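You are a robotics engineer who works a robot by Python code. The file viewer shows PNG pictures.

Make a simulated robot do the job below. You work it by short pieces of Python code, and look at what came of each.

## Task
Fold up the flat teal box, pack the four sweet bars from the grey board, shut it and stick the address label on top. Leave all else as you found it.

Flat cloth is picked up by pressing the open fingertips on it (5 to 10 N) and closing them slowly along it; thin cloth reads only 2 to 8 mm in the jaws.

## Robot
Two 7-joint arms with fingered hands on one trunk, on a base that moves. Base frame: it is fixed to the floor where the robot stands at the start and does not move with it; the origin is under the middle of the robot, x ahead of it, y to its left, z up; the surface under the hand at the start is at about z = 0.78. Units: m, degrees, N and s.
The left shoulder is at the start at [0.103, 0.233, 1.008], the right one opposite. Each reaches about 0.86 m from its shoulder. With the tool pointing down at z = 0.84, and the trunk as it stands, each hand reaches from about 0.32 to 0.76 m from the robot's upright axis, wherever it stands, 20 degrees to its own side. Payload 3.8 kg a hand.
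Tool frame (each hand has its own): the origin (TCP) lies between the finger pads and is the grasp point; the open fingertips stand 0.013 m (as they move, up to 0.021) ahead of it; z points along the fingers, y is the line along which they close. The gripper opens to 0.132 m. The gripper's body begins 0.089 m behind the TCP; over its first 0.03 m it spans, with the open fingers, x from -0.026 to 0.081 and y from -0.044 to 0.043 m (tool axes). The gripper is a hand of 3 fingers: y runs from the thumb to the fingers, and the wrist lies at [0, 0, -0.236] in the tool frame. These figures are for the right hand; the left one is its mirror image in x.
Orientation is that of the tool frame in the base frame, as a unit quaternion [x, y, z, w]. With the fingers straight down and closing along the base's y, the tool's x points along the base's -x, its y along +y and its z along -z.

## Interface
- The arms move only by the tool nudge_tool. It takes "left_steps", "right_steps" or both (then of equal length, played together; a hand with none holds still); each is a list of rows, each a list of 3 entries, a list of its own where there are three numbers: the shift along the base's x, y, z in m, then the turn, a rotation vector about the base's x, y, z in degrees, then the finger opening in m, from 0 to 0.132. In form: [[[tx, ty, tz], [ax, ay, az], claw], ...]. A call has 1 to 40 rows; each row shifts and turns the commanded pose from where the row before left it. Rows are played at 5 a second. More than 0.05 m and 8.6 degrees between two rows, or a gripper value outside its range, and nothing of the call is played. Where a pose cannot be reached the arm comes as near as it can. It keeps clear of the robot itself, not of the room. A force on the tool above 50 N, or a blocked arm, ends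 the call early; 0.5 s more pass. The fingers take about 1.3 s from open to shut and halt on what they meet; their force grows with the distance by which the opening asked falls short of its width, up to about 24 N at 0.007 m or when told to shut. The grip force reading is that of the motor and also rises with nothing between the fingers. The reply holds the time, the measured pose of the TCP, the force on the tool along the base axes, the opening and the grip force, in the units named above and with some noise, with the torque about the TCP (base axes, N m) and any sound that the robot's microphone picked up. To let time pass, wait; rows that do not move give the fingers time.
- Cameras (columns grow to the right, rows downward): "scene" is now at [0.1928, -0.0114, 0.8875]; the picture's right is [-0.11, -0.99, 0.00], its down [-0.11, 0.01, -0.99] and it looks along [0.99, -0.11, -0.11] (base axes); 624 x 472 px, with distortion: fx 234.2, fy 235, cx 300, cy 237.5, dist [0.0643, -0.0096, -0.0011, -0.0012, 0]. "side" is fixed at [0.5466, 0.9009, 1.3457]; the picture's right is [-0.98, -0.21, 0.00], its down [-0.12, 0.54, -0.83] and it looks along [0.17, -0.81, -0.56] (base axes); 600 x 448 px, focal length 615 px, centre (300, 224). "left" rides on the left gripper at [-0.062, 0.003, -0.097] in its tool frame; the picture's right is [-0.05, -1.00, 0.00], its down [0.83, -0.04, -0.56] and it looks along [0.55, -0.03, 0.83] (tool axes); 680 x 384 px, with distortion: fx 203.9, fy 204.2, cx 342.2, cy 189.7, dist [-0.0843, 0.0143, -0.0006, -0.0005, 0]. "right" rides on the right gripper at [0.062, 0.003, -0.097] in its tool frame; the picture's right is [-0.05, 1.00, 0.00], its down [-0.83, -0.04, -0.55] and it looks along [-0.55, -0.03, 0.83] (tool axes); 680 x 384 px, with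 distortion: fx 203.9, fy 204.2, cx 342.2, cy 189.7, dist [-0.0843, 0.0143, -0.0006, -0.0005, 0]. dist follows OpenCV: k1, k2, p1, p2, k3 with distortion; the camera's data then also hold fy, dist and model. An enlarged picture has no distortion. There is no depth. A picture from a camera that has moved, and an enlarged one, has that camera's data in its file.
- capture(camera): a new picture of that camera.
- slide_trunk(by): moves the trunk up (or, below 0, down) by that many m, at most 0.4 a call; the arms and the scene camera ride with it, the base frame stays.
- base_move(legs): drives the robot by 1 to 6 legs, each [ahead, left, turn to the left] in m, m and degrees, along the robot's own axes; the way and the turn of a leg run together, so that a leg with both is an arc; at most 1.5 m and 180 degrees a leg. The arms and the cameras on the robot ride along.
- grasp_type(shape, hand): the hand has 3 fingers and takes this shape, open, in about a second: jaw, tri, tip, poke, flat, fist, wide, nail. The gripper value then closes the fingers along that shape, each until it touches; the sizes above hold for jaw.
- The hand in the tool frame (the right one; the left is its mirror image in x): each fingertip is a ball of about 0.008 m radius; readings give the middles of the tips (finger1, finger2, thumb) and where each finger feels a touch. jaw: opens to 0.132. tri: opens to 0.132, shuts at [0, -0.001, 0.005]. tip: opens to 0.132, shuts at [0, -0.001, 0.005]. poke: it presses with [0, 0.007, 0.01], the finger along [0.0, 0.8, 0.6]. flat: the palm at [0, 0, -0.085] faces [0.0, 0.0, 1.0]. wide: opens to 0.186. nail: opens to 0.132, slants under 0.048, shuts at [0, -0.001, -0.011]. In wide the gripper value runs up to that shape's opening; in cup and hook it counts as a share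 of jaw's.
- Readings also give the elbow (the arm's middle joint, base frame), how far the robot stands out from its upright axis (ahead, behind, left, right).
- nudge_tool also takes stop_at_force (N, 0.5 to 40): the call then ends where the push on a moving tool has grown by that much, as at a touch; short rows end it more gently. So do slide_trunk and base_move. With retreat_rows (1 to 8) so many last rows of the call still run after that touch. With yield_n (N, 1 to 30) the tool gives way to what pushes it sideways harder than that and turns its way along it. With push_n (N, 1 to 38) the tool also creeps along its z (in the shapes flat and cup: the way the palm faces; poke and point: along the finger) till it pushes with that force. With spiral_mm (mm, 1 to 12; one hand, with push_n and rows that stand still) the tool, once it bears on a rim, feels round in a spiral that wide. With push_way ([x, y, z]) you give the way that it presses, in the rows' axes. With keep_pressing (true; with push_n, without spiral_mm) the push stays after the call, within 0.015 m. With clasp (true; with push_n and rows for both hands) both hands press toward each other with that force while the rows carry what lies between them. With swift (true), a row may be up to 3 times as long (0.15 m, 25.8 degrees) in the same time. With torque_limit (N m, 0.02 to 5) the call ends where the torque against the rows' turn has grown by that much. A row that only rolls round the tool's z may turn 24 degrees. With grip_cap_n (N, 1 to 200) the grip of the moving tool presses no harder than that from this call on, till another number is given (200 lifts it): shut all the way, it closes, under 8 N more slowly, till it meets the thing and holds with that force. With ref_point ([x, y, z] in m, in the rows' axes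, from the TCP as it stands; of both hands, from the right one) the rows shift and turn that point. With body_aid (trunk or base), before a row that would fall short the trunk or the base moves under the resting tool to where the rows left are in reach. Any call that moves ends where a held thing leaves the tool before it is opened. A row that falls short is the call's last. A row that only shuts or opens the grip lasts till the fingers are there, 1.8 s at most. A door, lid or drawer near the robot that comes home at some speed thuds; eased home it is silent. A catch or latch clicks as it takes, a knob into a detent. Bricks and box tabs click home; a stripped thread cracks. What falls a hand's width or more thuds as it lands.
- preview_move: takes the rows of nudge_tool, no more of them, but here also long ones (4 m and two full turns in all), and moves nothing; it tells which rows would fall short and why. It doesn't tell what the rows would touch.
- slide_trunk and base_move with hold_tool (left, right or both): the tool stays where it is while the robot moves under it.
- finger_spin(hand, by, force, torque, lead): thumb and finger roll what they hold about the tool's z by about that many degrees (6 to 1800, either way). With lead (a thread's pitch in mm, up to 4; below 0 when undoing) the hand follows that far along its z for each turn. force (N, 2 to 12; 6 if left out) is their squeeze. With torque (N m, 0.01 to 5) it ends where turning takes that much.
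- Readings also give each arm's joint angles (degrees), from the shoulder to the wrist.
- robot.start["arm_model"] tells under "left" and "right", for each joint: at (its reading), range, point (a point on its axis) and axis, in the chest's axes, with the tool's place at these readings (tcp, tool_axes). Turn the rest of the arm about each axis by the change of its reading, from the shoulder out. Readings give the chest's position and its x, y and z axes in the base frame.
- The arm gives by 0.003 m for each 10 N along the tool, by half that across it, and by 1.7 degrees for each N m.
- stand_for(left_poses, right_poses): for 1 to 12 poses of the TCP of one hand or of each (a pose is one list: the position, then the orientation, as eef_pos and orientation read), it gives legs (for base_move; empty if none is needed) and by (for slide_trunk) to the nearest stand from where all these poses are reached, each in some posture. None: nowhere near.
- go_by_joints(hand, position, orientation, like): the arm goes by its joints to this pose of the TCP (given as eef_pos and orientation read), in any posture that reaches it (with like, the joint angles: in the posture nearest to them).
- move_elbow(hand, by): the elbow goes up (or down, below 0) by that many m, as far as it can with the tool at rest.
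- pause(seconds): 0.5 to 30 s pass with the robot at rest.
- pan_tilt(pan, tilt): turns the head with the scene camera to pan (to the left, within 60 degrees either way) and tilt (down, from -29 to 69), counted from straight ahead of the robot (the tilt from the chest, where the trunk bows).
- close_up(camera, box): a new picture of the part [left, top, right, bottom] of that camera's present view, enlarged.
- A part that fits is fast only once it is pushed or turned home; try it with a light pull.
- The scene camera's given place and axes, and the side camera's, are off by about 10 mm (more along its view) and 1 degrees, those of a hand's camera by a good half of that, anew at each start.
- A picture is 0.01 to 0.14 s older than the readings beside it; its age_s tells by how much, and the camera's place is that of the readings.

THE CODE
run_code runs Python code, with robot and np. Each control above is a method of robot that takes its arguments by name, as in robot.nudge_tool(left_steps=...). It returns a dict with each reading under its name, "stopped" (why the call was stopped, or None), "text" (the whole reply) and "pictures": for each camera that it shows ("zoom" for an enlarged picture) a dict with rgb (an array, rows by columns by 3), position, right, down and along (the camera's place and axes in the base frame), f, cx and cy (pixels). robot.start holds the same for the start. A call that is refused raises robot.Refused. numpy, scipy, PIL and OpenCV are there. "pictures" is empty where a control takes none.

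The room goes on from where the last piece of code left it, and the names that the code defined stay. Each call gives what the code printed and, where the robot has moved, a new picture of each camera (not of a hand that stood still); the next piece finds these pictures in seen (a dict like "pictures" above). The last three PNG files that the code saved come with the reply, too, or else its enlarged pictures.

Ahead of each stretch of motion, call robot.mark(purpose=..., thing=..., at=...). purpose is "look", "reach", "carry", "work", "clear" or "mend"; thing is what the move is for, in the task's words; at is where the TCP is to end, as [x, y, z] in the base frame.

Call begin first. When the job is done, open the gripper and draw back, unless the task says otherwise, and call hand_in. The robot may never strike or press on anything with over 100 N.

Request:
begin()

```text
The code runs in /workdir/runs/start0.
time: 0.0
left_eef_pos: [0.4224, 0.1235, 0.9861]
left_orientation: [0.0, 1.0, 0.001, 0.0]
left_contact_force: [-0.2, -0.2, -0.2]
left_ft_torque: [-0.03, 0.02, -0.03]
left_finger_gap: 0.1319
left_grasp_force: 0.1
left_shape: jaw
left_fingertips: [[-0.0123, 0.0745, 0.005], [0.0125, 0.0741, 0.0049], [0.0001, -0.0746, 0.0042]]
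left_joint angles: [125.1, 61.2, -47.8, 111.2, -66.0, 115.2, -3.7]
left_elbow: [0.3788, 0.3865, 1.0867]
right_eef_pos: [0.3717, -0.2334, 0.8792]
right_orientation: [-0.001, 1.0, -0.001, 0.002]
right_contact_force: [0.3, 0.6, -0.2]
right_ft_torque: [0.0, 0.0, 0.01]
right_finger_gap: 0.1319
right_grasp_force: 0.0
right_shape: jaw
right_fingertips: [[0.0118, 0.0746, 0.005], [-0.0126, 0.074, 0.0048], [0.0002, -0.0747, 0.0042]]
right_joint angles: [87.5, 77.8, -22.4, 134.0, 108.3, -113.2, -10.3]
right_elbow: [0.2975, -0.4952, 0.9914]
trunk travel left (down, up): [-0.3, 0.182]
robot x, y, heading: [0.0009, 0.0011, -0.1]
stands out: [0.509, 0.289, 0.458, 0.567]
chest position: [0.0551, 0.0002, 1.0015]
chest axes: [[0.8433, 0.0, -0.5375], [0.0, 1.0, 0.0], [0.5375, 0.0, 0.8433]]
head pan, tilt: [-6.1, 6.4]
at 0 s; pictures: scene, right, left, side
```

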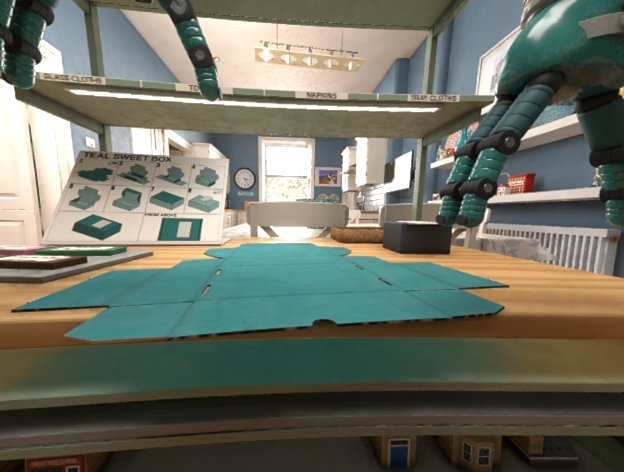

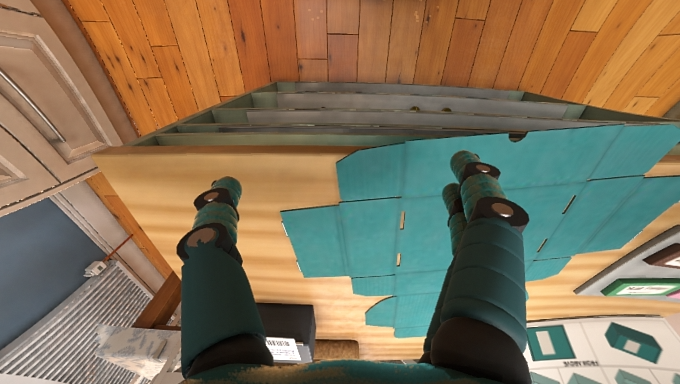

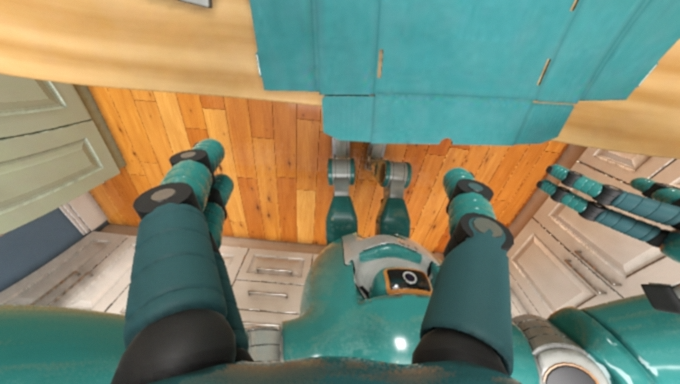

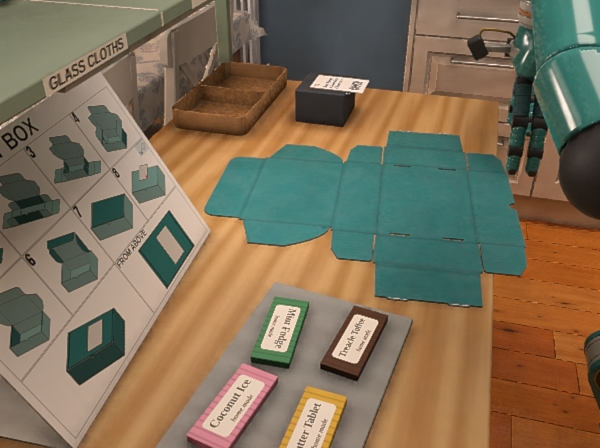

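```python
from PIL import Image
import cv2, json
print(robot.start.keys())
for k,v in robot.start['pictures'].items():
    print(k,{a:b for a,b in v.items() if a!='rgb'})
print(robot.start['arm_model'])
r=robot.close_up(camera='scene',box=[40,140,240,260])
Image.fromarray(r['pictures']['zoom']['rgb']).save('a.png')
print(r['text'])
r=robot.close_up(camera='side',box=[0,60,230,448])
Image.fromarray(r['pictures']['zoom']['rgb']).save('b.png')
r=robot.close_up(camera='side',box=[190,110,540,320])
Image.fromarray(r['pictures']['zoom']['rgb']).save('c.png')
```

```text
dict_keys(['stopped', 'text', 'time', 'left_eef_pos', 'left_orientation', 'left_contact_force', 'left_ft_torque', 'left_finger_gap', 'left_grasp_force', 'left_shape', 'left_fingertips', 'left_joint angles', 'left_elbow', 'right_eef_pos', 'right_orientation', 'right_contact_force', 'right_ft_torque', 'right_finger_gap', 'right_grasp_force', 'right_shape', 'right_fingertips', 'right_joint angles', 'right_elbow', 'trunk travel left (down, up)', 'robot x, y, heading', 'stands out', 'chest position', 'chest axes', 'head pan, tilt', 'pictures', 'arm_model'])
scene {'position': array([ 0.1928, -0.0114,  0.8875]), 'right': array([-0.1062, -0.9943,  0.    ]), 'down': array([-0.111 ,  0.0119, -0.9937]), 'along': array([ 0.9881, -0.1056, -0.1116]), 'f': 234.2, 'cx': 300.0, 'cy': 237.5, 'fy': 235.0, 'dist': array([ 0.0643, -0.0096, -0.0011, -0.0012,  0.    ]), 'model': 'radial', 'age_s': 0.023}
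right {'position': array([ 0.3105, -0.2278,  0.9764]), 'right': array([ 5.150e-02,  9.987e-01, -9.000e-04]), 'down': array([ 0.8297, -0.0423,  0.5567]), 'along': array([ 0.5559, -0.0295, -0.8308]), 'f': 203.9, 'cx': 342.2, 'cy': 189.7, 'fy': 204.2, 'dist': array([-0.0843,  0.0143, -0.0006, -0.0005,  0.    ]), 'model': 'radial', 'age_s': 0.029}
left {'position': array([0.4825, 0.1281, 1.084 ]), 'right': array([ 5.190e-02, -9.986e-01,  2.000e-04]), 'down': array([-0.8308, -0.043 ,  0.555 ]), 'along': array([-0.5542, -0.029 , -0.8319]), 'f': 203.9, 'cx': 342.2, 'cy': 189.7, 'fy': 204.2, 'dist': array([-0.0843,  0.0143, -0.0006, -0.0005,  0.    ]), 'model': 'radial', 'age_s': 0.047}
side {'position': array([0.5466, 0.9009, 1.3457]), 'right': array([-0.9784, -0.2069,  0.    ]), 'down': array([-0.115 ,  0.5435, -0.8315]), 'along': array([ 0.1721, -0.8135, -0.5555]), 'f': 615.4, 'cx': 300.0, 'cy': 224.0, 'age_s': 0.08}
{'left': {'at': [125.06, 61.23, -47.79, 111.19, -65.99, 115.16, -3.68], 'range': [[-66.0, 170.0], [-23.0, 147.0], [-147.0, 147.0], [2.0, 144.0], [-164.0, 164.0], [-115.0, 115.0], [-172.0, 172.0]], 'point': [[0.02, 0.1739, 0.0], [0.0367, 0.2334, 0.0307], [0.0936, 0.2859, 0.0887], [0.2274, 0.3858, 0.2434], [0.2269, 0.3066, 0.304], [0.1906, 0.1238, 0.3829], [0.2202, 0.1238, 0.3365]], 'axis': [[0.0, -0.9553, -0.2955], [-0.5745, -0.2419, 0.782], [-0.5883, -0.5422, -0.6], [0.8078, -0.3615, -0.4656], [0.1795, 0.9032, -0.3898], [0.8415, 0.0642, 0.5364], [-0.5375, 0.0, 0.8433]], 'slides': [False, False, False, False, False, False, False], 'tcp': [0.3176, 0.1238, 0.1836], 'tool_axes': [[-0.8433, 0.0, -0.5375], [0.0, 1.0, 0.0], [0.5375, 0.0, -0.8433]]}, 'right': {'at': [87.53, 77.75, -22.43, 134.04, 108.31, -113.22, -10.33], 'range': [[-66.0, 170.0], [-23.0, 147.0], [-147.0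, 147.0], [2.0, 144.0], [-164.0, 164.0], [-115.0, 115.0], [-172.0, 172.0]], 'point': [[0.02, -0.1739, 0.0], [0.0404, -0.2371, 0.0186], [0.0879, -0.3182, 0.0416], [0.2097, -0.4942, 0.1191], [0.2207, -0.4166, 0.1809], [0.2057, -0.2336, 0.2658], [0.2354, -0.2336, 0.2195]], 'axis': [[0.0, -0.9553, 0.2955], [-0.0432, -0.2952, -0.9545], [0.491, -0.8383, 0.2371], [-0.7878, -0.3111, 0.5316], [-0.0741, 0.9046, 0.4197], [0.828, -0.1788, 0.5315], [0.54, -0.0011, -0.8417]], 'slides': [False, False, False, False, False, False, False], 'tcp': [0.3334, -0.2338, 0.0669], 'tool_axes': [[-0.8417, -0.0006, -0.54], [0.0001, 1.0, -0.0012], [0.54, -0.0011, -0.8417]]}}
3.36 times; it has an f, cx and cy of its own
at 0 s; pictures: a.png, b.png, c.png
```

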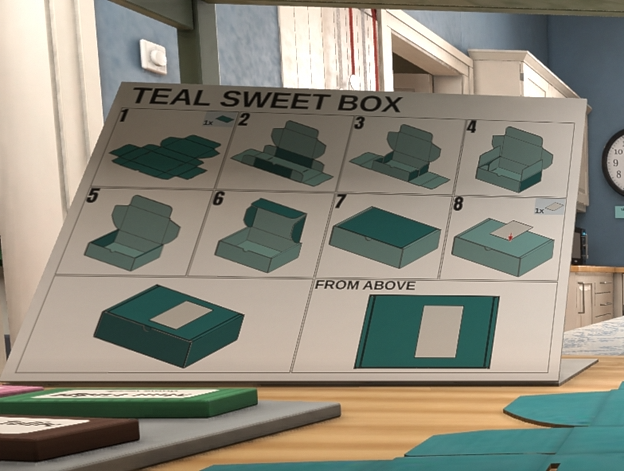

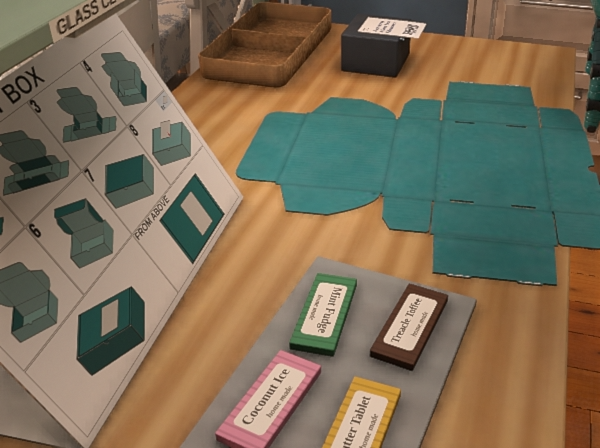

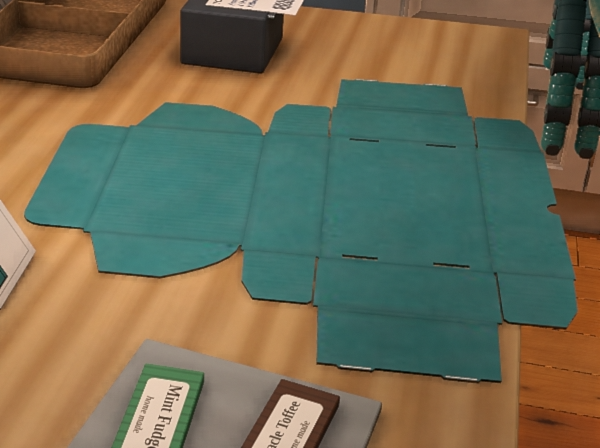

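```python
def zoom(cam,box,name=None):
    r=robot.close_up(camera=cam,box=box)
    p=r['pictures']['zoom']
    if name: Image.fromarray(p['rgb']).save(name)
    return p
p=zoom('scene',[70,165,150,225],'a.png')
p=zoom('scene',[145,165,225,225],'b.png')
p=zoom('scene',[60,200,225,245],'c.png')
```

```text
at 0 s; pictures: a.png, b.png, c.png
```

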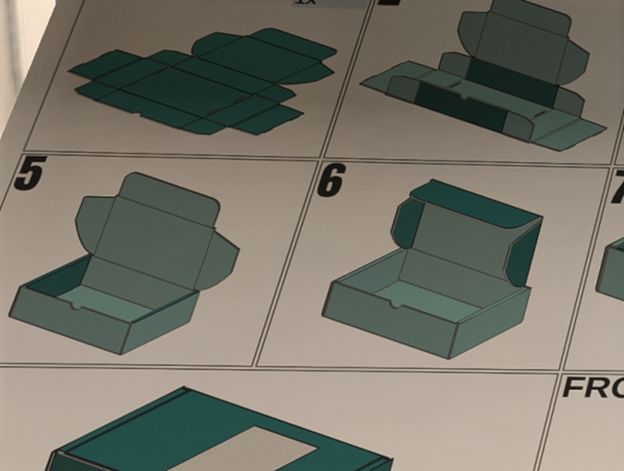

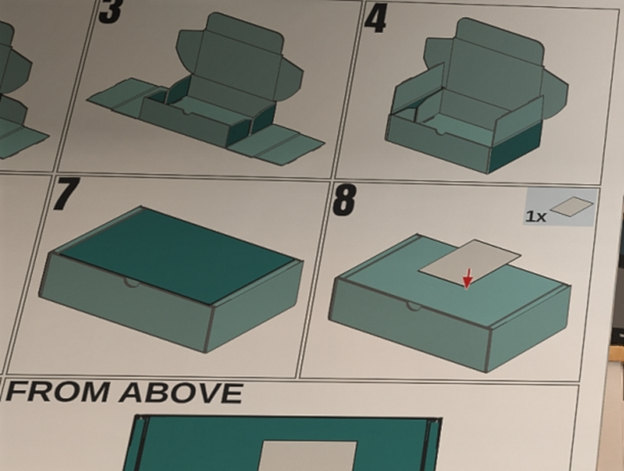

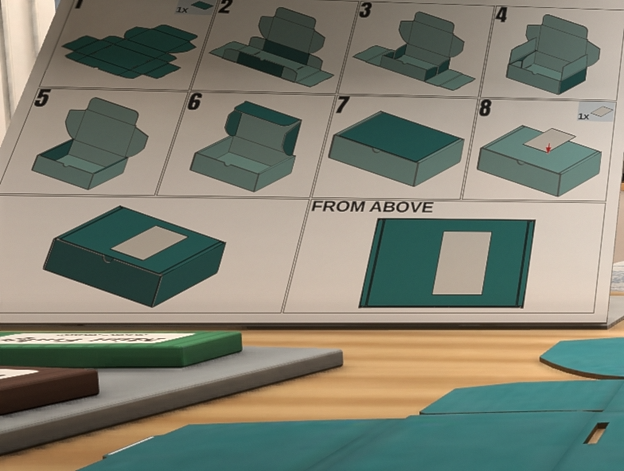

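```python
from scipy.spatial.transform import Rotation as Rot
def proj(cam,P):
    P=np.atleast_2d(np.array(P,float))-np.array(cam['position'])
    x=P@np.array(cam['right']);y=P@np.array(cam['down']);z=P@np.array(cam['along'])
    z=np.where(z<1e-4,np.nan,z)
    x=x/z;y=y/z
    if 'dist' in cam and cam['dist'] is not None:
        k1,k2,p1,p2,k3=cam['dist'];r2=x*x+y*y
        d=1+k1*r2+k2*r2**2+k3*r2**3
        x,y=x*d+2*p1*x*y+p2*(r2+2*x*x),y*d+p1*(r2+2*y*y)+2*p2*x*y
        x=np.where(r2>4.5,np.nan,x)
    return np.stack([cam['cx']+cam['f']*x,cam['cy']+cam.get('fy',cam['f'])*y],-1)
def ray(cam,uv):
    u,v=uv
    x=(u-cam['cx'])/cam['f'];y=(v-cam['cy'])/cam.get('fy',cam['f'])
    if 'dist' in cam and cam['dist'] is not None:
        k1,k2,p1,p2,k3=cam['dist'];x0,y0=x,y
        for i in range(50):
            r2=x*x+y*y;d=1+k1*r2+k2*r2**2+k3*r2**3
            x=(x0-(2*p1*x*y+p2*(r2+2*x*x)))/d;y=(y0-(p1*(r2+2*y*y)+2*p2*x*y))/d
    d=np.array(cam['along'])+x*np.array(cam['right'])+y*np.array(cam['down'])
    return d/np.linalg.norm(d)
def hit(cam,uv,z=0.78):
    d=ray(cam,uv);p=np.array(cam['position'])
    return p+d*(z-p[2])/d[2]
def tri(obs):
    A=np.zeros((3,3));b=np.zeros(3)
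    for cam,uv in obs:
        d=ray(cam,uv);M=np.eye(3)-np.outer(d,d);A+=M;b+=M@np.array(cam['position'])
    P=np.linalg.solve(A,b)
    return P,[float(np.linalg.norm(np.cross(ray(c,uv),P-np.array(c['position'])))) for c,uv in obs]
def rect(cam,xr,yr,z=0.78,res=0.0007,name=None,grid=0.05):
    # top view: up = +x, left = +y
    xs=np.arange(xr[1],xr[0],-res);ys=np.arange(yr[1],yr[0],-res)
    X,Y=np.meshgrid(xs,ys,indexing='ij')
    uv=proj(cam,np.stack([X.ravel(),Y.ravel(),np.full(X.size,z)],-1))
    uv=np.nan_to_num(uv,nan=-100).astype(np.float32).reshape(X.shape+(2,))
    im=cv2.remap(cam['rgb'],uv[...,0],uv[...,1],cv2.INTER_CUBIC)
    im=np.ascontiguousarray(im)
    if grid:
        for x in np.arange(np.ceil(xr[0]/grid)*grid,xr[1],grid):
            r_=int(round((xr[1]-x)/res));cv2.line(im,(0,r_),(12,r_),(255,255,0),1);cv2.putText(im,'%.2f'%x,(14,r_+4),0,0.35,(255,255,0),1)
            for y in np.arange(np.ceil(yr[0]/grid)*grid,yr[1],grid):
                c_=int(round((yr[1]-y)/res));cv2.circle(im,(c_,r_),1,(255,0,0),-1)
        for y in np.arange(np.ceil(yr[0]/grid)*grid,yr[1],grid):
            c_=int(round((yr[1]-y)/res));cv2.line(im,(c_,0),(c_,10),(255,255,0),1);cv2.putText(im,'%.2f'%y,(c_-14,22),0,0.35,(255,255,0),1)
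    if name: Image.fromarray(im).save(name)
    return im
S0=robot.start['pictures']
ps=zoom('side',[150,60,560,367])
rect(ps,(0.3,0.9),(-0.36,0.36),name='a.png');
rect(S0['left'],(0.3,0.9),(-0.36,0.36),name='b.png');
rect(S0['right'],(0.3,0.9),(-0.36,0.36),name='c.png');
```

```text
at 0 s; pictures: a.png, b.png, c.png
```

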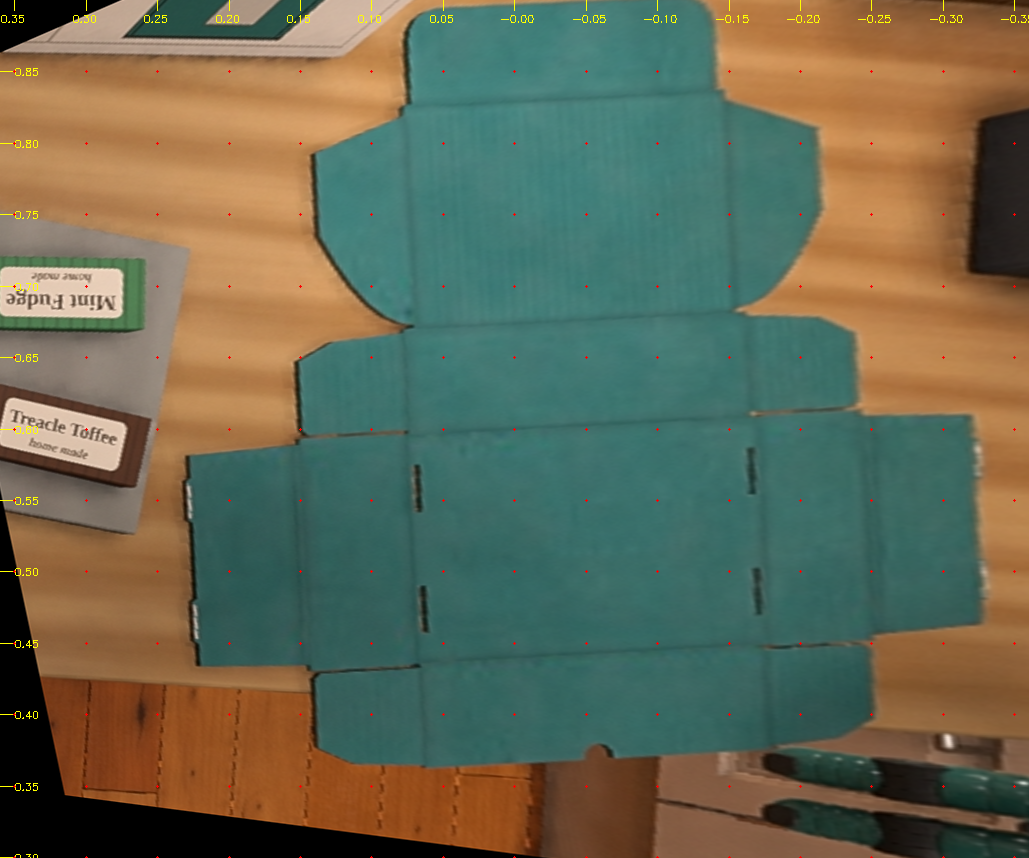

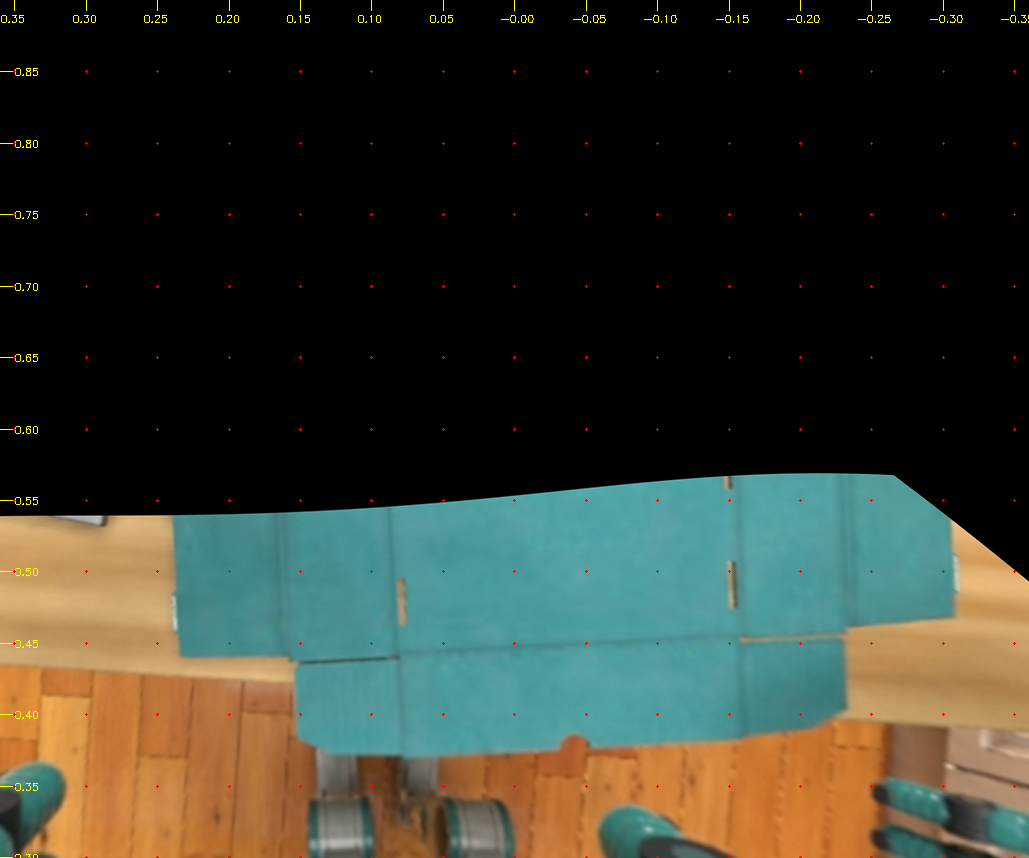

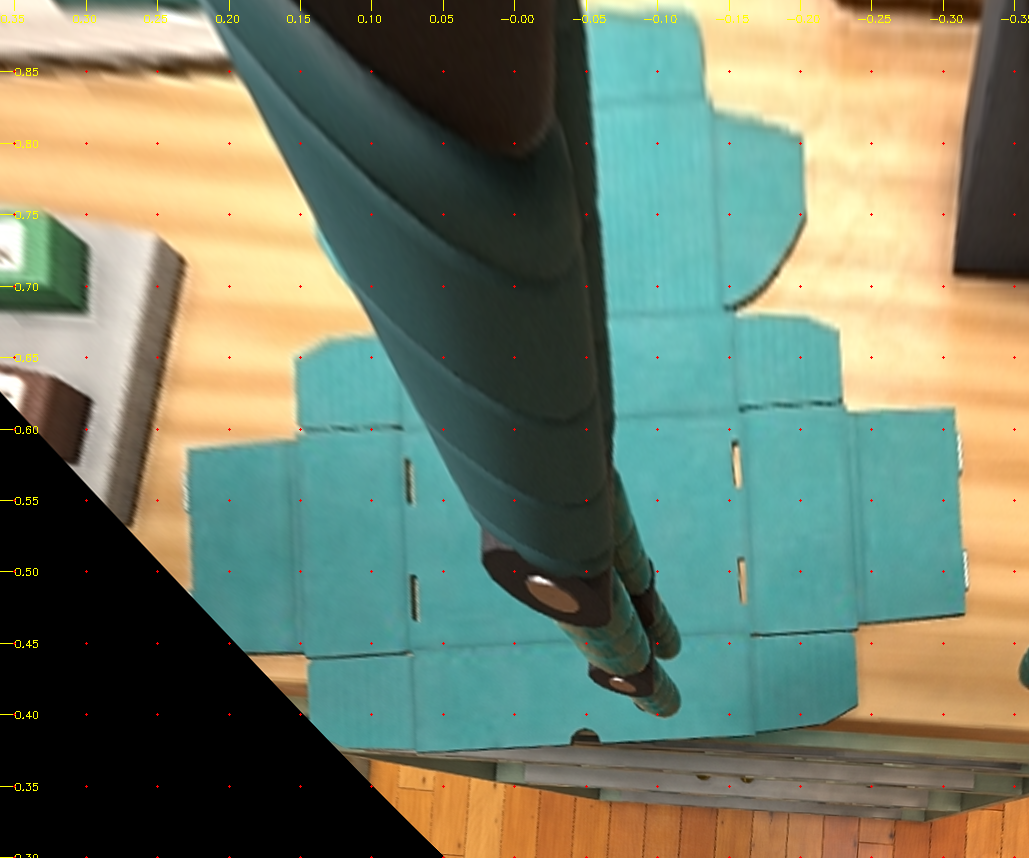

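```python
p1=zoom('side',[270,50,400,147],'a.png')
p2=zoom('scene',[360,180,480,270],'b.png')
p3=zoom('side',[350,220,530,330],'c.png')
sc=S0['scene'];sd=S0['side']
print(tri([(sc,(36,76)),(sd,(44,79))]))
print(tri([(sc,(104,81)),(sd,(128,42))]))
```

```text
(array([0.83442489, 0.49532599, 1.17394358]), [0.0011874652818564175, 0.0011874652818560085])
(array([0.82669018, 0.36275788, 1.16806505]), [0.0040214857892047085, 0.0040214857892045906])
at 0 s; pictures: a.png, b.png, c.png
```

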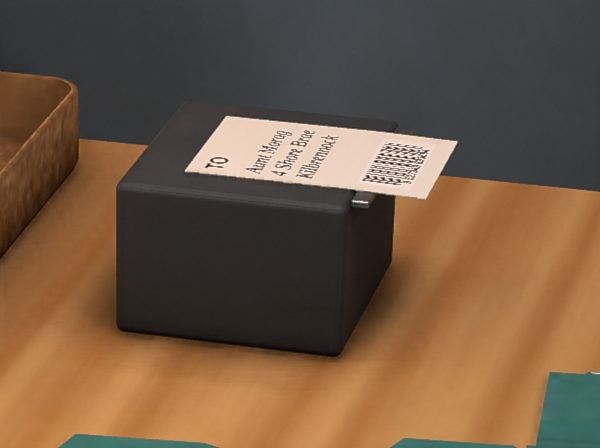

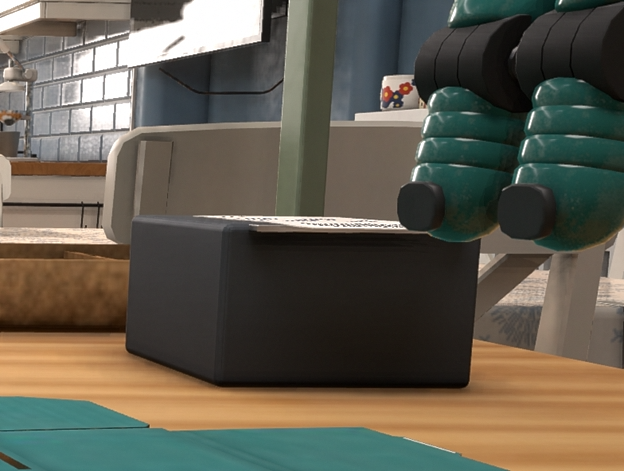

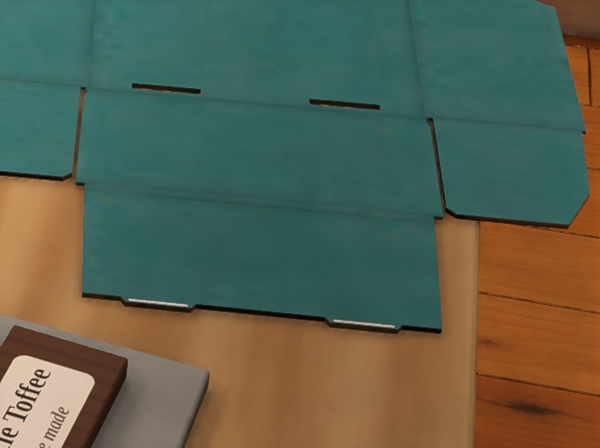

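```python
q1=zoom('scene',[0,250,150,363],'a.png')
q2=zoom('scene',[390,240,520,338],'b.png')
q3=zoom('scene',[160,215,390,300],'c.png')
```

```text
at 0 s; pictures: a.png, b.png, c.png
```

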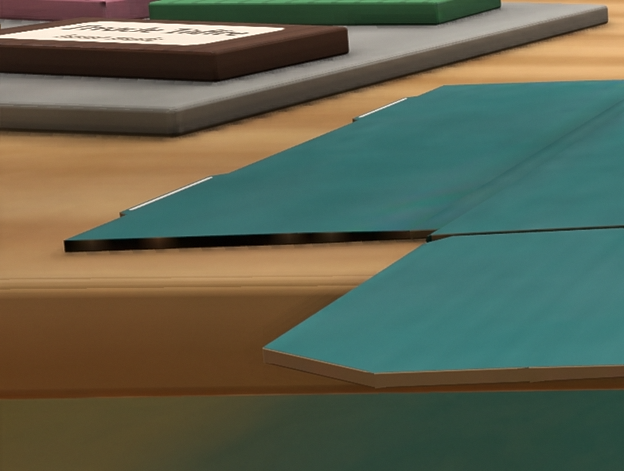

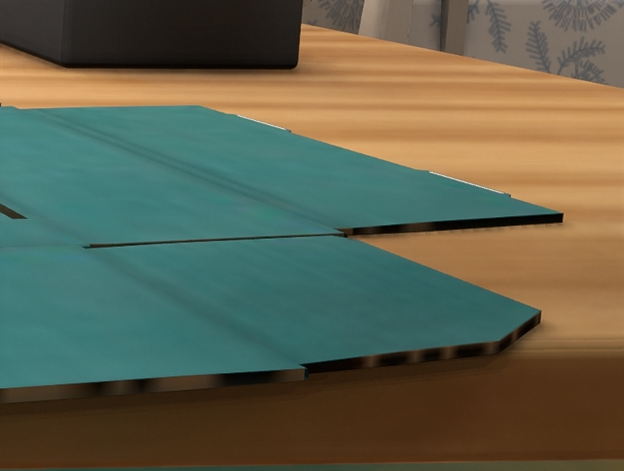

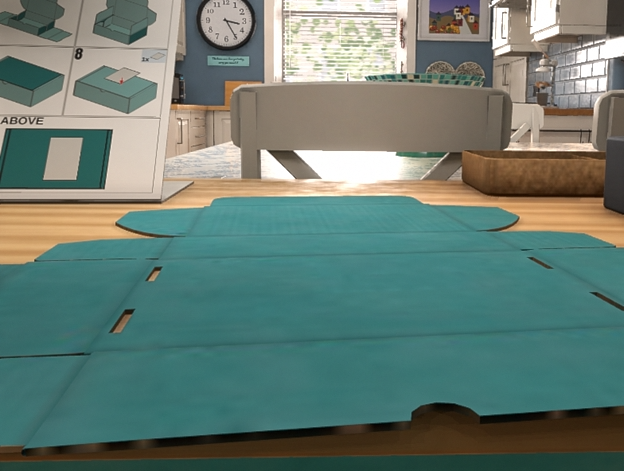

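```python
def mosaic(camname,xr,yr,z=0.783,res=0.0005,name=None,grid=0.05,tile=0.18,fix=None):
    cam=robot.capture(camera=camname)['pictures'][camname]
    H,W=cam['rgb'].shape[:2]
    xs=np.arange(xr[1],xr[0],-res);ys=np.arange(yr[1],yr[0],-res)
    out=np.zeros((len(xs),len(ys),3),np.uint8)
    n=int(tile/res)
    if fix: cam=fix(cam)
    for i in range(0,len(xs),n):
        for j in range(0,len(ys),n):
            X,Y=np.meshgrid(xs[i:i+n],ys[j:j+n],indexing='ij')
            P=np.stack([X.ravel(),Y.ravel(),np.full(X.size,z)],-1)
            uv=proj(cam,P);ok=np.isfinite(uv).all(1)&(uv[:,0]>0)&(uv[:,0]<W)&(uv[:,1]>0)&(uv[:,1]<H)
            if ok.sum()<50: continue
            a=np.maximum(uv[ok].min(0)-8,0);b=np.minimum(uv[ok].max(0)+8,[W,H])
            try: zp=zoom(camname,[int(a[0]),int(a[1]),int(b[0]),int(b[1])])
            except Exception as e: print(e);continue
            if fix: zp=fix(zp)
            uv=np.nan_to_num(proj(zp,P),nan=-100).astype(np.float32).reshape(X.shape+(2,))
            out[i:i+n,j:j+n]=cv2.remap(zp['rgb'],uv[...,0],uv[...,1],cv2.INTER_CUBIC)
    raw=out.copy()
    if name: Image.fromarray(out).save(name)
    return raw
m_side=mosaic('side',(0.34,0.92),(-0.35,0.26),name='a.png')
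m_right=mosaic('right',(0.34,0.92),(-0.35,0.26),name='b.png')
m_left=mosaic('left',(0.34,0.62),(-0.35,0.26),name='c.png')
print({k:v for k,v in zoom('side',[100,100,200,175]).items() if k!='rgb'})
```

```text
{'position': array([0.5466, 0.9009, 1.3457]), 'right': array([-0.9784, -0.2069,  0.    ]), 'down': array([-0.115 ,  0.5435, -0.8315]), 'along': array([ 0.1721, -0.8135, -0.5555]), 'f': 3676.2, 'cx': 1196.0, 'cy': 740.7, 'age_s': 0.08}
at 0 s; pictures: a.png, b.png, c.png
```

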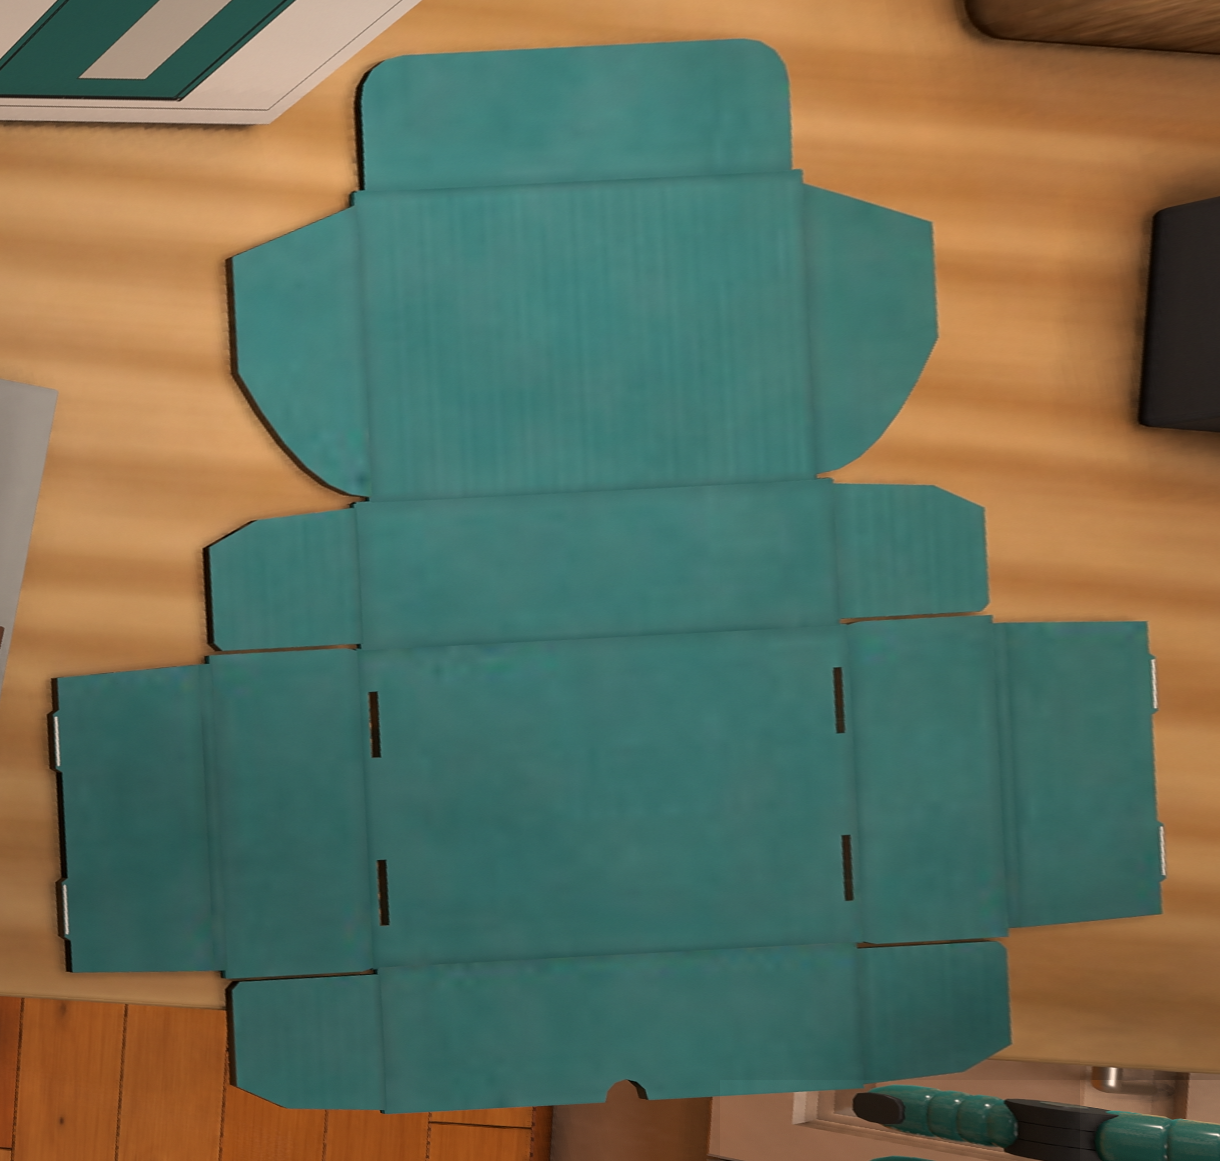

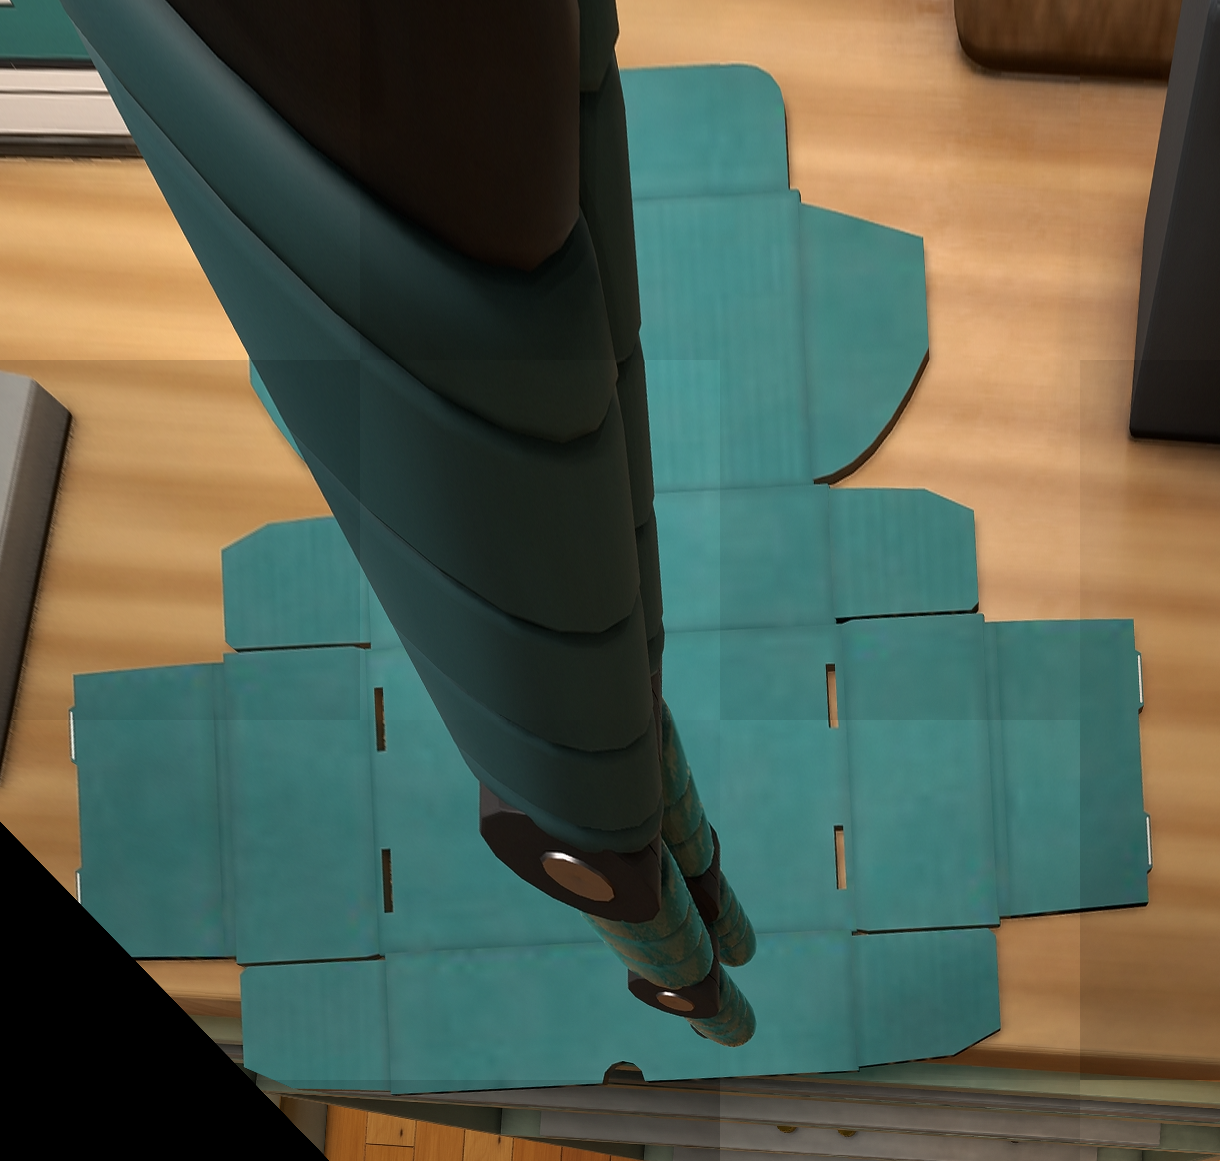

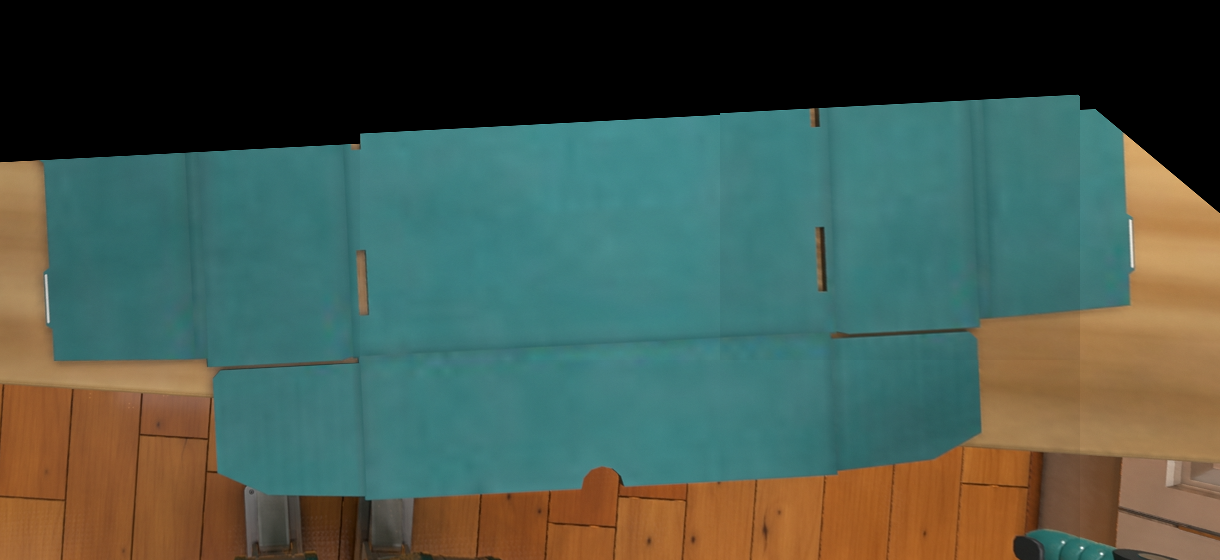

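```python
from scipy.optimize import least_squares
def mpt(c,r,x0=0.92): return np.array([x0-r*0.0005,0.26-c*0.0005,0.783])
F={'side':dict(A=(58,678),B=(72,971),C=(1147,621),D=(1161,913),LB=(375,724),LF=(383,892),RB=(839,700),RF=(847,867),FL=(384,1112),ER=(1011,1043),EL=(235,1084),e1=(934,486),e2=(984,507),e3=(256,521),e4=(209,547),d1=(932,222),d2=(938,336),d3=(232,257),d4=(238,372),lr=(802,170)),
'right':dict(A=(74,675),C=(1133,619),D=(1147,902),LB=(380,719),LF=(388,881),RB=(832,695),RF=(840,857),FL=(392,1093),FR=(859,1067),ER=(1000,1028),e1=(924,489),e2=(974,511),e3=(268,524),e4=(221,550),d1=(923,237),d2=(929,349),lr=(799,190)),
'left':dict(B=(54,360),D=(1130,305),LF=(362,282),RF=(821,259),FL=(366,499),FR=(837,474),ER=(981,432),EL=(218,473))}
OBS=[] # (camname, cam, name, raydir in camera axes)
def camR(c): return np.array([c['right'],c['down'],c['along']]).T
for cn,d in F.items():
    c=S0[cn]
    for k,uv in d.items():
        P=mpt(*uv,x0=0.62 if cn=='left' else 0.92); v=P-c['position'];v/=np.linalg.norm(v)
        OBS.append((cn,c,k,v))
for q,d in [(q1,dict(B=(64,240),A=(444,86),EL=(263,348),FL=(527,367))),(q2,dict(D=(563,212),C=(199,106),ER=(541,311),FR=(303,366))),(q3,dict(LB=(155,273),LF=(122,321),RB=(541,262),e4=(35,259),e3=(56,242)))]:
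    for k,uv in d.items(): OBS.append(('scene',q,k,ray(q,uv)))
names=sorted({o[2] for o in OBS});cams=['side','scene','left','right']
def fixcam(c,e):
    c=dict(c);R=camR(c)
    c['position']=np.array(c['position'])+R@e[:3]
    R2=R@Rot.from_rotvec(e[3:6]).as_matrix()
    c['right'],c['down'],c['along']=R2.T
    return c
def resid(p):
    E=p[:24].reshape(4,6);z=p[24];Pn=p[25:].reshape(-1,2);r=[]
    for cn,c,k,v in OBS:
        e=E[cams.index(cn)];R=camR(c)
        pos=c['position']+R@e[:3];vv=R@Rot.from_rotvec(e[3:]).apply(R.T@v)
        P=np.r_[Pn[names.index(k)],z];d=P-pos;d/=np.linalg.norm(d)
        r+=list(np.cross(vv,d)/(0.0007 if cn=='side' else 0.0015))
    for i,cn in enumerate(cams):
        s=1 if i<2 else 0.55
        r+=list(E[i,:3]/(np.array([0.006,0.006,0.01])*s))+list(E[i,3:]/(0.011*s))
    r.append((z-0.783)/0.006)
    return np.array(r)
P0=[]
for k in names:
    o=[o for o in OBS if o[2]==k][0];c=o[1];v=o[3];P0.append((c['position']+v*(0.783-c['position'][2])/v[2])[:2])
sol=least_squares(resid,np.r_[np.zeros(24),0.783,np.ravel(P0)])
E=sol.x[:24].reshape(4,6);np.set_printoptions(precision=4,suppress=True,linewidth=150)
print(E,sol.x[24],sol.cost)
PT={k:sol.x[25:].reshape(-1,2)[i] for i,k in enumerate(names)}
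cov=np.linalg.inv(sol.jac.T@sol.jac);print(np.sqrt(np.diag(cov))[24:29])
CE={cn:E[i] for i,cn in enumerate(cams)}
O=(PT['LB']+PT['LF']+PT['RB']+PT['RF'])/4
v=PT['A']+PT['B']-PT['C']-PT['D'];v/=np.linalg.norm(v);u=np.array([v[1],-v[0]])
print(O,np.degrees(np.arctan2(u[1],u[0])))
for k in names: print(k,PT[k],np.array([(PT[k]-O)@u,(PT[k]-O)@v]))
```

```text
[[-0.0109  0.0097  0.0163  0.0081  0.0121 -0.0114]
 [ 0.0053  0.0098  0.0025  0.0162 -0.0121 -0.0014]
 [ 0.0004  0.0021 -0.0022 -0.0026  0.0076  0.0099]
 [ 0.0011 -0.     -0.0087 -0.0022  0.0152 -0.0028]] 0.7896369185383544 850.4610298071641
[0.0027 0.0028 0.0029 0.0025 0.0028]
[ 0.5235 -0.0384] 2.756847827075751
A [0.5825 0.2376] [0.0721 0.2729]
B [0.4403 0.2274] [-0.0704  0.2695]
C [ 0.6086 -0.2998] [ 0.0724 -0.2652]
D [ 0.4658 -0.3082] [-0.0706 -0.2667]
EL [0.3849 0.1442] [-0.1297  0.1891]
ER [ 0.402  -0.2354] [-0.1308 -0.1909]
FL [0.3682 0.0807] [-0.1494  0.1265]
FR [ 0.3812 -0.1652] [-0.1482 -0.1198]
LB [0.5588 0.0774] [0.0408 0.114 ]
LF [0.4773 0.0732] [-0.0408  0.1137]
RB [ 0.5697 -0.1503] [ 0.0407 -0.114 ]
RF [ 0.4883 -0.154 ] [-0.0407 -0.1137]
d1 [ 0.8032 -0.1919] [ 0.272  -0.1668]
d2 [ 0.7474 -0.1956] [ 0.2161 -0.1678]
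d3 [0.7854 0.1565] [0.2709 0.1821]
d4 [0.7301 0.1527] [0.2155 0.181 ]
e1 [ 0.6747 -0.1942] [ 0.1435 -0.1629]
e2 [ 0.6641 -0.2196] [ 0.1317 -0.1877]
e3 [0.6581 0.1535] [0.1437 0.1852]
e4 [0.6446 0.1696] [0.1309 0.2019]
lr [ 0.8286 -0.128 ] [ 0.3004 -0.1041]
at 0 s; pictures: none, as the robot has not moved
```

```python
r=resid(sol.x)
for i,o in enumerate(OBS): print(o[0],o[2],np.round(np.linalg.norm(r[3*i:3*i+3]),1),end='; ')
print()
for cn in ['left','right']:
    c=robot.capture(camera=cn)['pictures'][cn]; print({k:v for k,v in c.items() if k!='rgb'})
for k,uv in dict(A=(444,86),B=(64,240)).items(): print(k,hit(q1,uv,0.783))
for k,uv in dict(D=(563,212),C=(199,106)).items(): print(k,hit(q2,uv,0.783))
for k,uv in dict(LB=(155,273),LF=(122,321),RB=(541,262),e4=(35,259),e3=(56,242)).items(): print(k,hit(q3,uv,0.783))
```

```text
side A 1.6; side B 3.4; side C 0.8; side D 2.0; side LB 4.0; side LF 3.0; side RB 1.4; side RF 0.3; side FL 5.9; side ER 1.6; side EL 4.9; side e1 0.5; side e2 0.7; side e3 9.8; side e4 3.8; side d1 1.5; side d2 1.2; side d3 0.0; side d4 0.0; side lr 2.3; right A 4.8; right C 0.9; right D 0.6; right LB 6.3; right LF 6.8; right RB 2.5; right RF 0.2; right FL 6.4; right FR 2.8; right ER 0.7; right e1 0.2; right e2 0.8; right e3 10.2; right e4 3.1; right d1 0.7; right d2 1.1; right lr 1.2; left B 0.6; left D 2.5; left LF 5.3; left RF 0.1; left FL 14.6; left FR 3.9; left ER 1.2; left EL 6.7; scene B 3.0; scene A 5.4; scene EL 9.5; scene FL 14.7; scene D 3.2; scene C 1.4; scene ER 1.4; scene FR 3.3; scene LB 6.9; scene LF 10.2; scene RB 3.8; scene e4 10.0; scene e3 14.6; 
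{'position': array([0.4825, 0.1281, 1.084 ]), 'right': array([ 0.0519, -0.9986,  0.0002]), 'down': array([-0.8308, -0.043 ,  0.555 ]), 'along': array([-0.5542, -0.029 , -0.8319]), 'f': 203.9, 'cx': 342.2, 'cy': 189.7, 'fy': 204.2, 'dist': array([-0.0843,  0.0143, -0.0006, -0.0005,  0.    ]), 'model': 'radial', 'age_s': 0.047}
{'position': array([ 0.3105, -0.2278,  0.9764]), 'right': array([ 0.0515,  0.9987, -0.0009]), 'down': array([ 0.8297, -0.0423,  0.5567]), 'along': array([ 0.5559, -0.0295, -0.8308]), 'f': 203.9, 'cx': 342.2, 'cy': 189.7, 'fy': 204.2, 'dist': array([-0.0843,  0.0143, -0.0006, -0.0005,  0.    ]), 'model': 'radial', 'age_s': 0.029}
A [0.6401 0.2704 0.783 ]
B [0.4763 0.2619 0.783 ]
D [ 0.4922 -0.3385  0.783 ]
C [ 0.6419 -0.3253  0.783 ]
LB [0.6089 0.087  0.783 ]
LF [0.5141 0.0813 0.783 ]
RB [ 0.6114 -0.1685  0.783 ]
e4 [0.6575 0.1793 0.783 ]
e3 [0.7163 0.1869 0.783 ]
at 0 s; pictures: none, as the robot has not moved
```

```python
OBS=[o for o in OBS if not(o[0]=='scene' and o[2] in('e3','FL'))]
sol=least_squares(resid,sol.x,loss='soft_l1')
r=resid(sol.x)
for i,o in enumerate(OBS): print(o[0],o[2],np.round(np.linalg.norm(r[3*i:3*i+3]),1),end='; ')
E=sol.x[:24].reshape(4,6)
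print();print(E,sol.x[24],sol.cost)
PT={k:sol.x[25:].reshape(-1,2)[i] for i,k in enumerate(names)}
CE={cn:E[i] for i,cn in enumerate(cams)}
O=(PT['LB']+PT['LF']+PT['RB']+PT['RF'])/4
v=PT['A']+PT['B']-PT['C']-PT['D'];v/=np.linalg.norm(v);u=np.array([v[1],-v[0]])
print(O,np.degrees(np.arctan2(u[1],u[0])))
for k in names: print(k,PT[k],np.array([(PT[k]-O)@u,(PT[k]-O)@v]))
zoom('side',[490,60,580,190],'a.png');zoom('scene',[420,60,624,240],'b.png');zoom('right',[380,120,600,330],'c.png');
```

```text
side A 0.3; side B 0.2; side C 0.2; side D 0.1; side LB 0.2; side LF 0.4; side RB 0.2; side RF 0.2; side FL 0.9; side ER 0.4; side EL 0.8; side e1 0.3; side e2 0.2; side e3 0.2; side e4 1.0; side d1 0.1; side d2 0.3; side d3 0.0; side d4 0.0; side lr 0.5; right A 0.0; right C 0.3; right D 0.2; right LB 0.7; right LF 0.4; right RB 0.7; right RF 0.2; right FL 0.2; right FR 0.7; right ER 0.5; right e1 0.4; right e2 0.2; right e3 0.2; right e4 0.6; right d1 0.1; right d2 0.6; right lr 0.5; left B 0.0; left D 0.2; left LF 0.5; left RF 0.3; left FL 0.3; left FR 1.4; left ER 0.5; left EL 0.4; scene B 0.5; scene A 0.3; scene EL 0.3; scene D 0.4; scene C 0.4; scene ER 0.1; scene FR 0.5; scene LB 0.9; scene LF 0.4; scene RB 1.1; scene e4 21.7; 
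[[-0.0029  0.0048  0.0044  0.0032 -0.0015 -0.003 ]
 [-0.0067  0.0104 -0.0001  0.0061  0.011  -0.0117]
 [ 0.0028  0.0005 -0.0027 -0.0019  0.0079 -0.0002]
 [ 0.0003  0.     -0.0072 -0.0029  0.0012 -0.0022]] 0.7845052804336807 39.62458850703871
[ 0.5277 -0.0397] 3.1673333268950596
A [0.5851 0.2359] [0.0725 0.272 ]
B [0.4402 0.2282] [-0.0726  0.2723]
C [ 0.6154 -0.3075] [ 0.0727 -0.2722]
D [ 0.47   -0.3149] [-0.0728 -0.2717]
EL [0.384 0.146] [-0.1332  0.1933]
ER [ 0.4052 -0.2397] [-0.1334 -0.1929]
FL [0.3708 0.0716] [-0.1505  0.1198]
FR [ 0.3846 -0.1674] [-0.1499 -0.1196]
LB [0.5628 0.0781] [0.0416 0.1157]
LF [0.4797 0.074 ] [-0.0416  0.1162]
RB [ 0.5756 -0.1534] [ 0.0416 -0.1162]
RF [ 0.4926 -0.1575] [-0.0416 -0.1157]
d1 [ 0.8128 -0.199 ] [ 0.2759 -0.1749]
d2 [ 0.756  -0.2022] [ 0.219  -0.1749]
d3 [0.7938 0.15  ] [0.2762 0.1747]
d4 [0.7369 0.1468] [0.2192 0.1746]
e1 [ 0.682 -0.2  ] [ 0.1452 -0.1686]
e2 [ 0.6714 -0.2257] [ 0.1332 -0.1937]
e3 [0.6633 0.1373] [0.1452 0.1692]
e4 [0.65   0.1619] [0.1332 0.1945]
lr [ 0.8383 -0.1347] [ 0.3049 -0.112 ]
at 0 s; pictures: a.png, b.png, c.png
```

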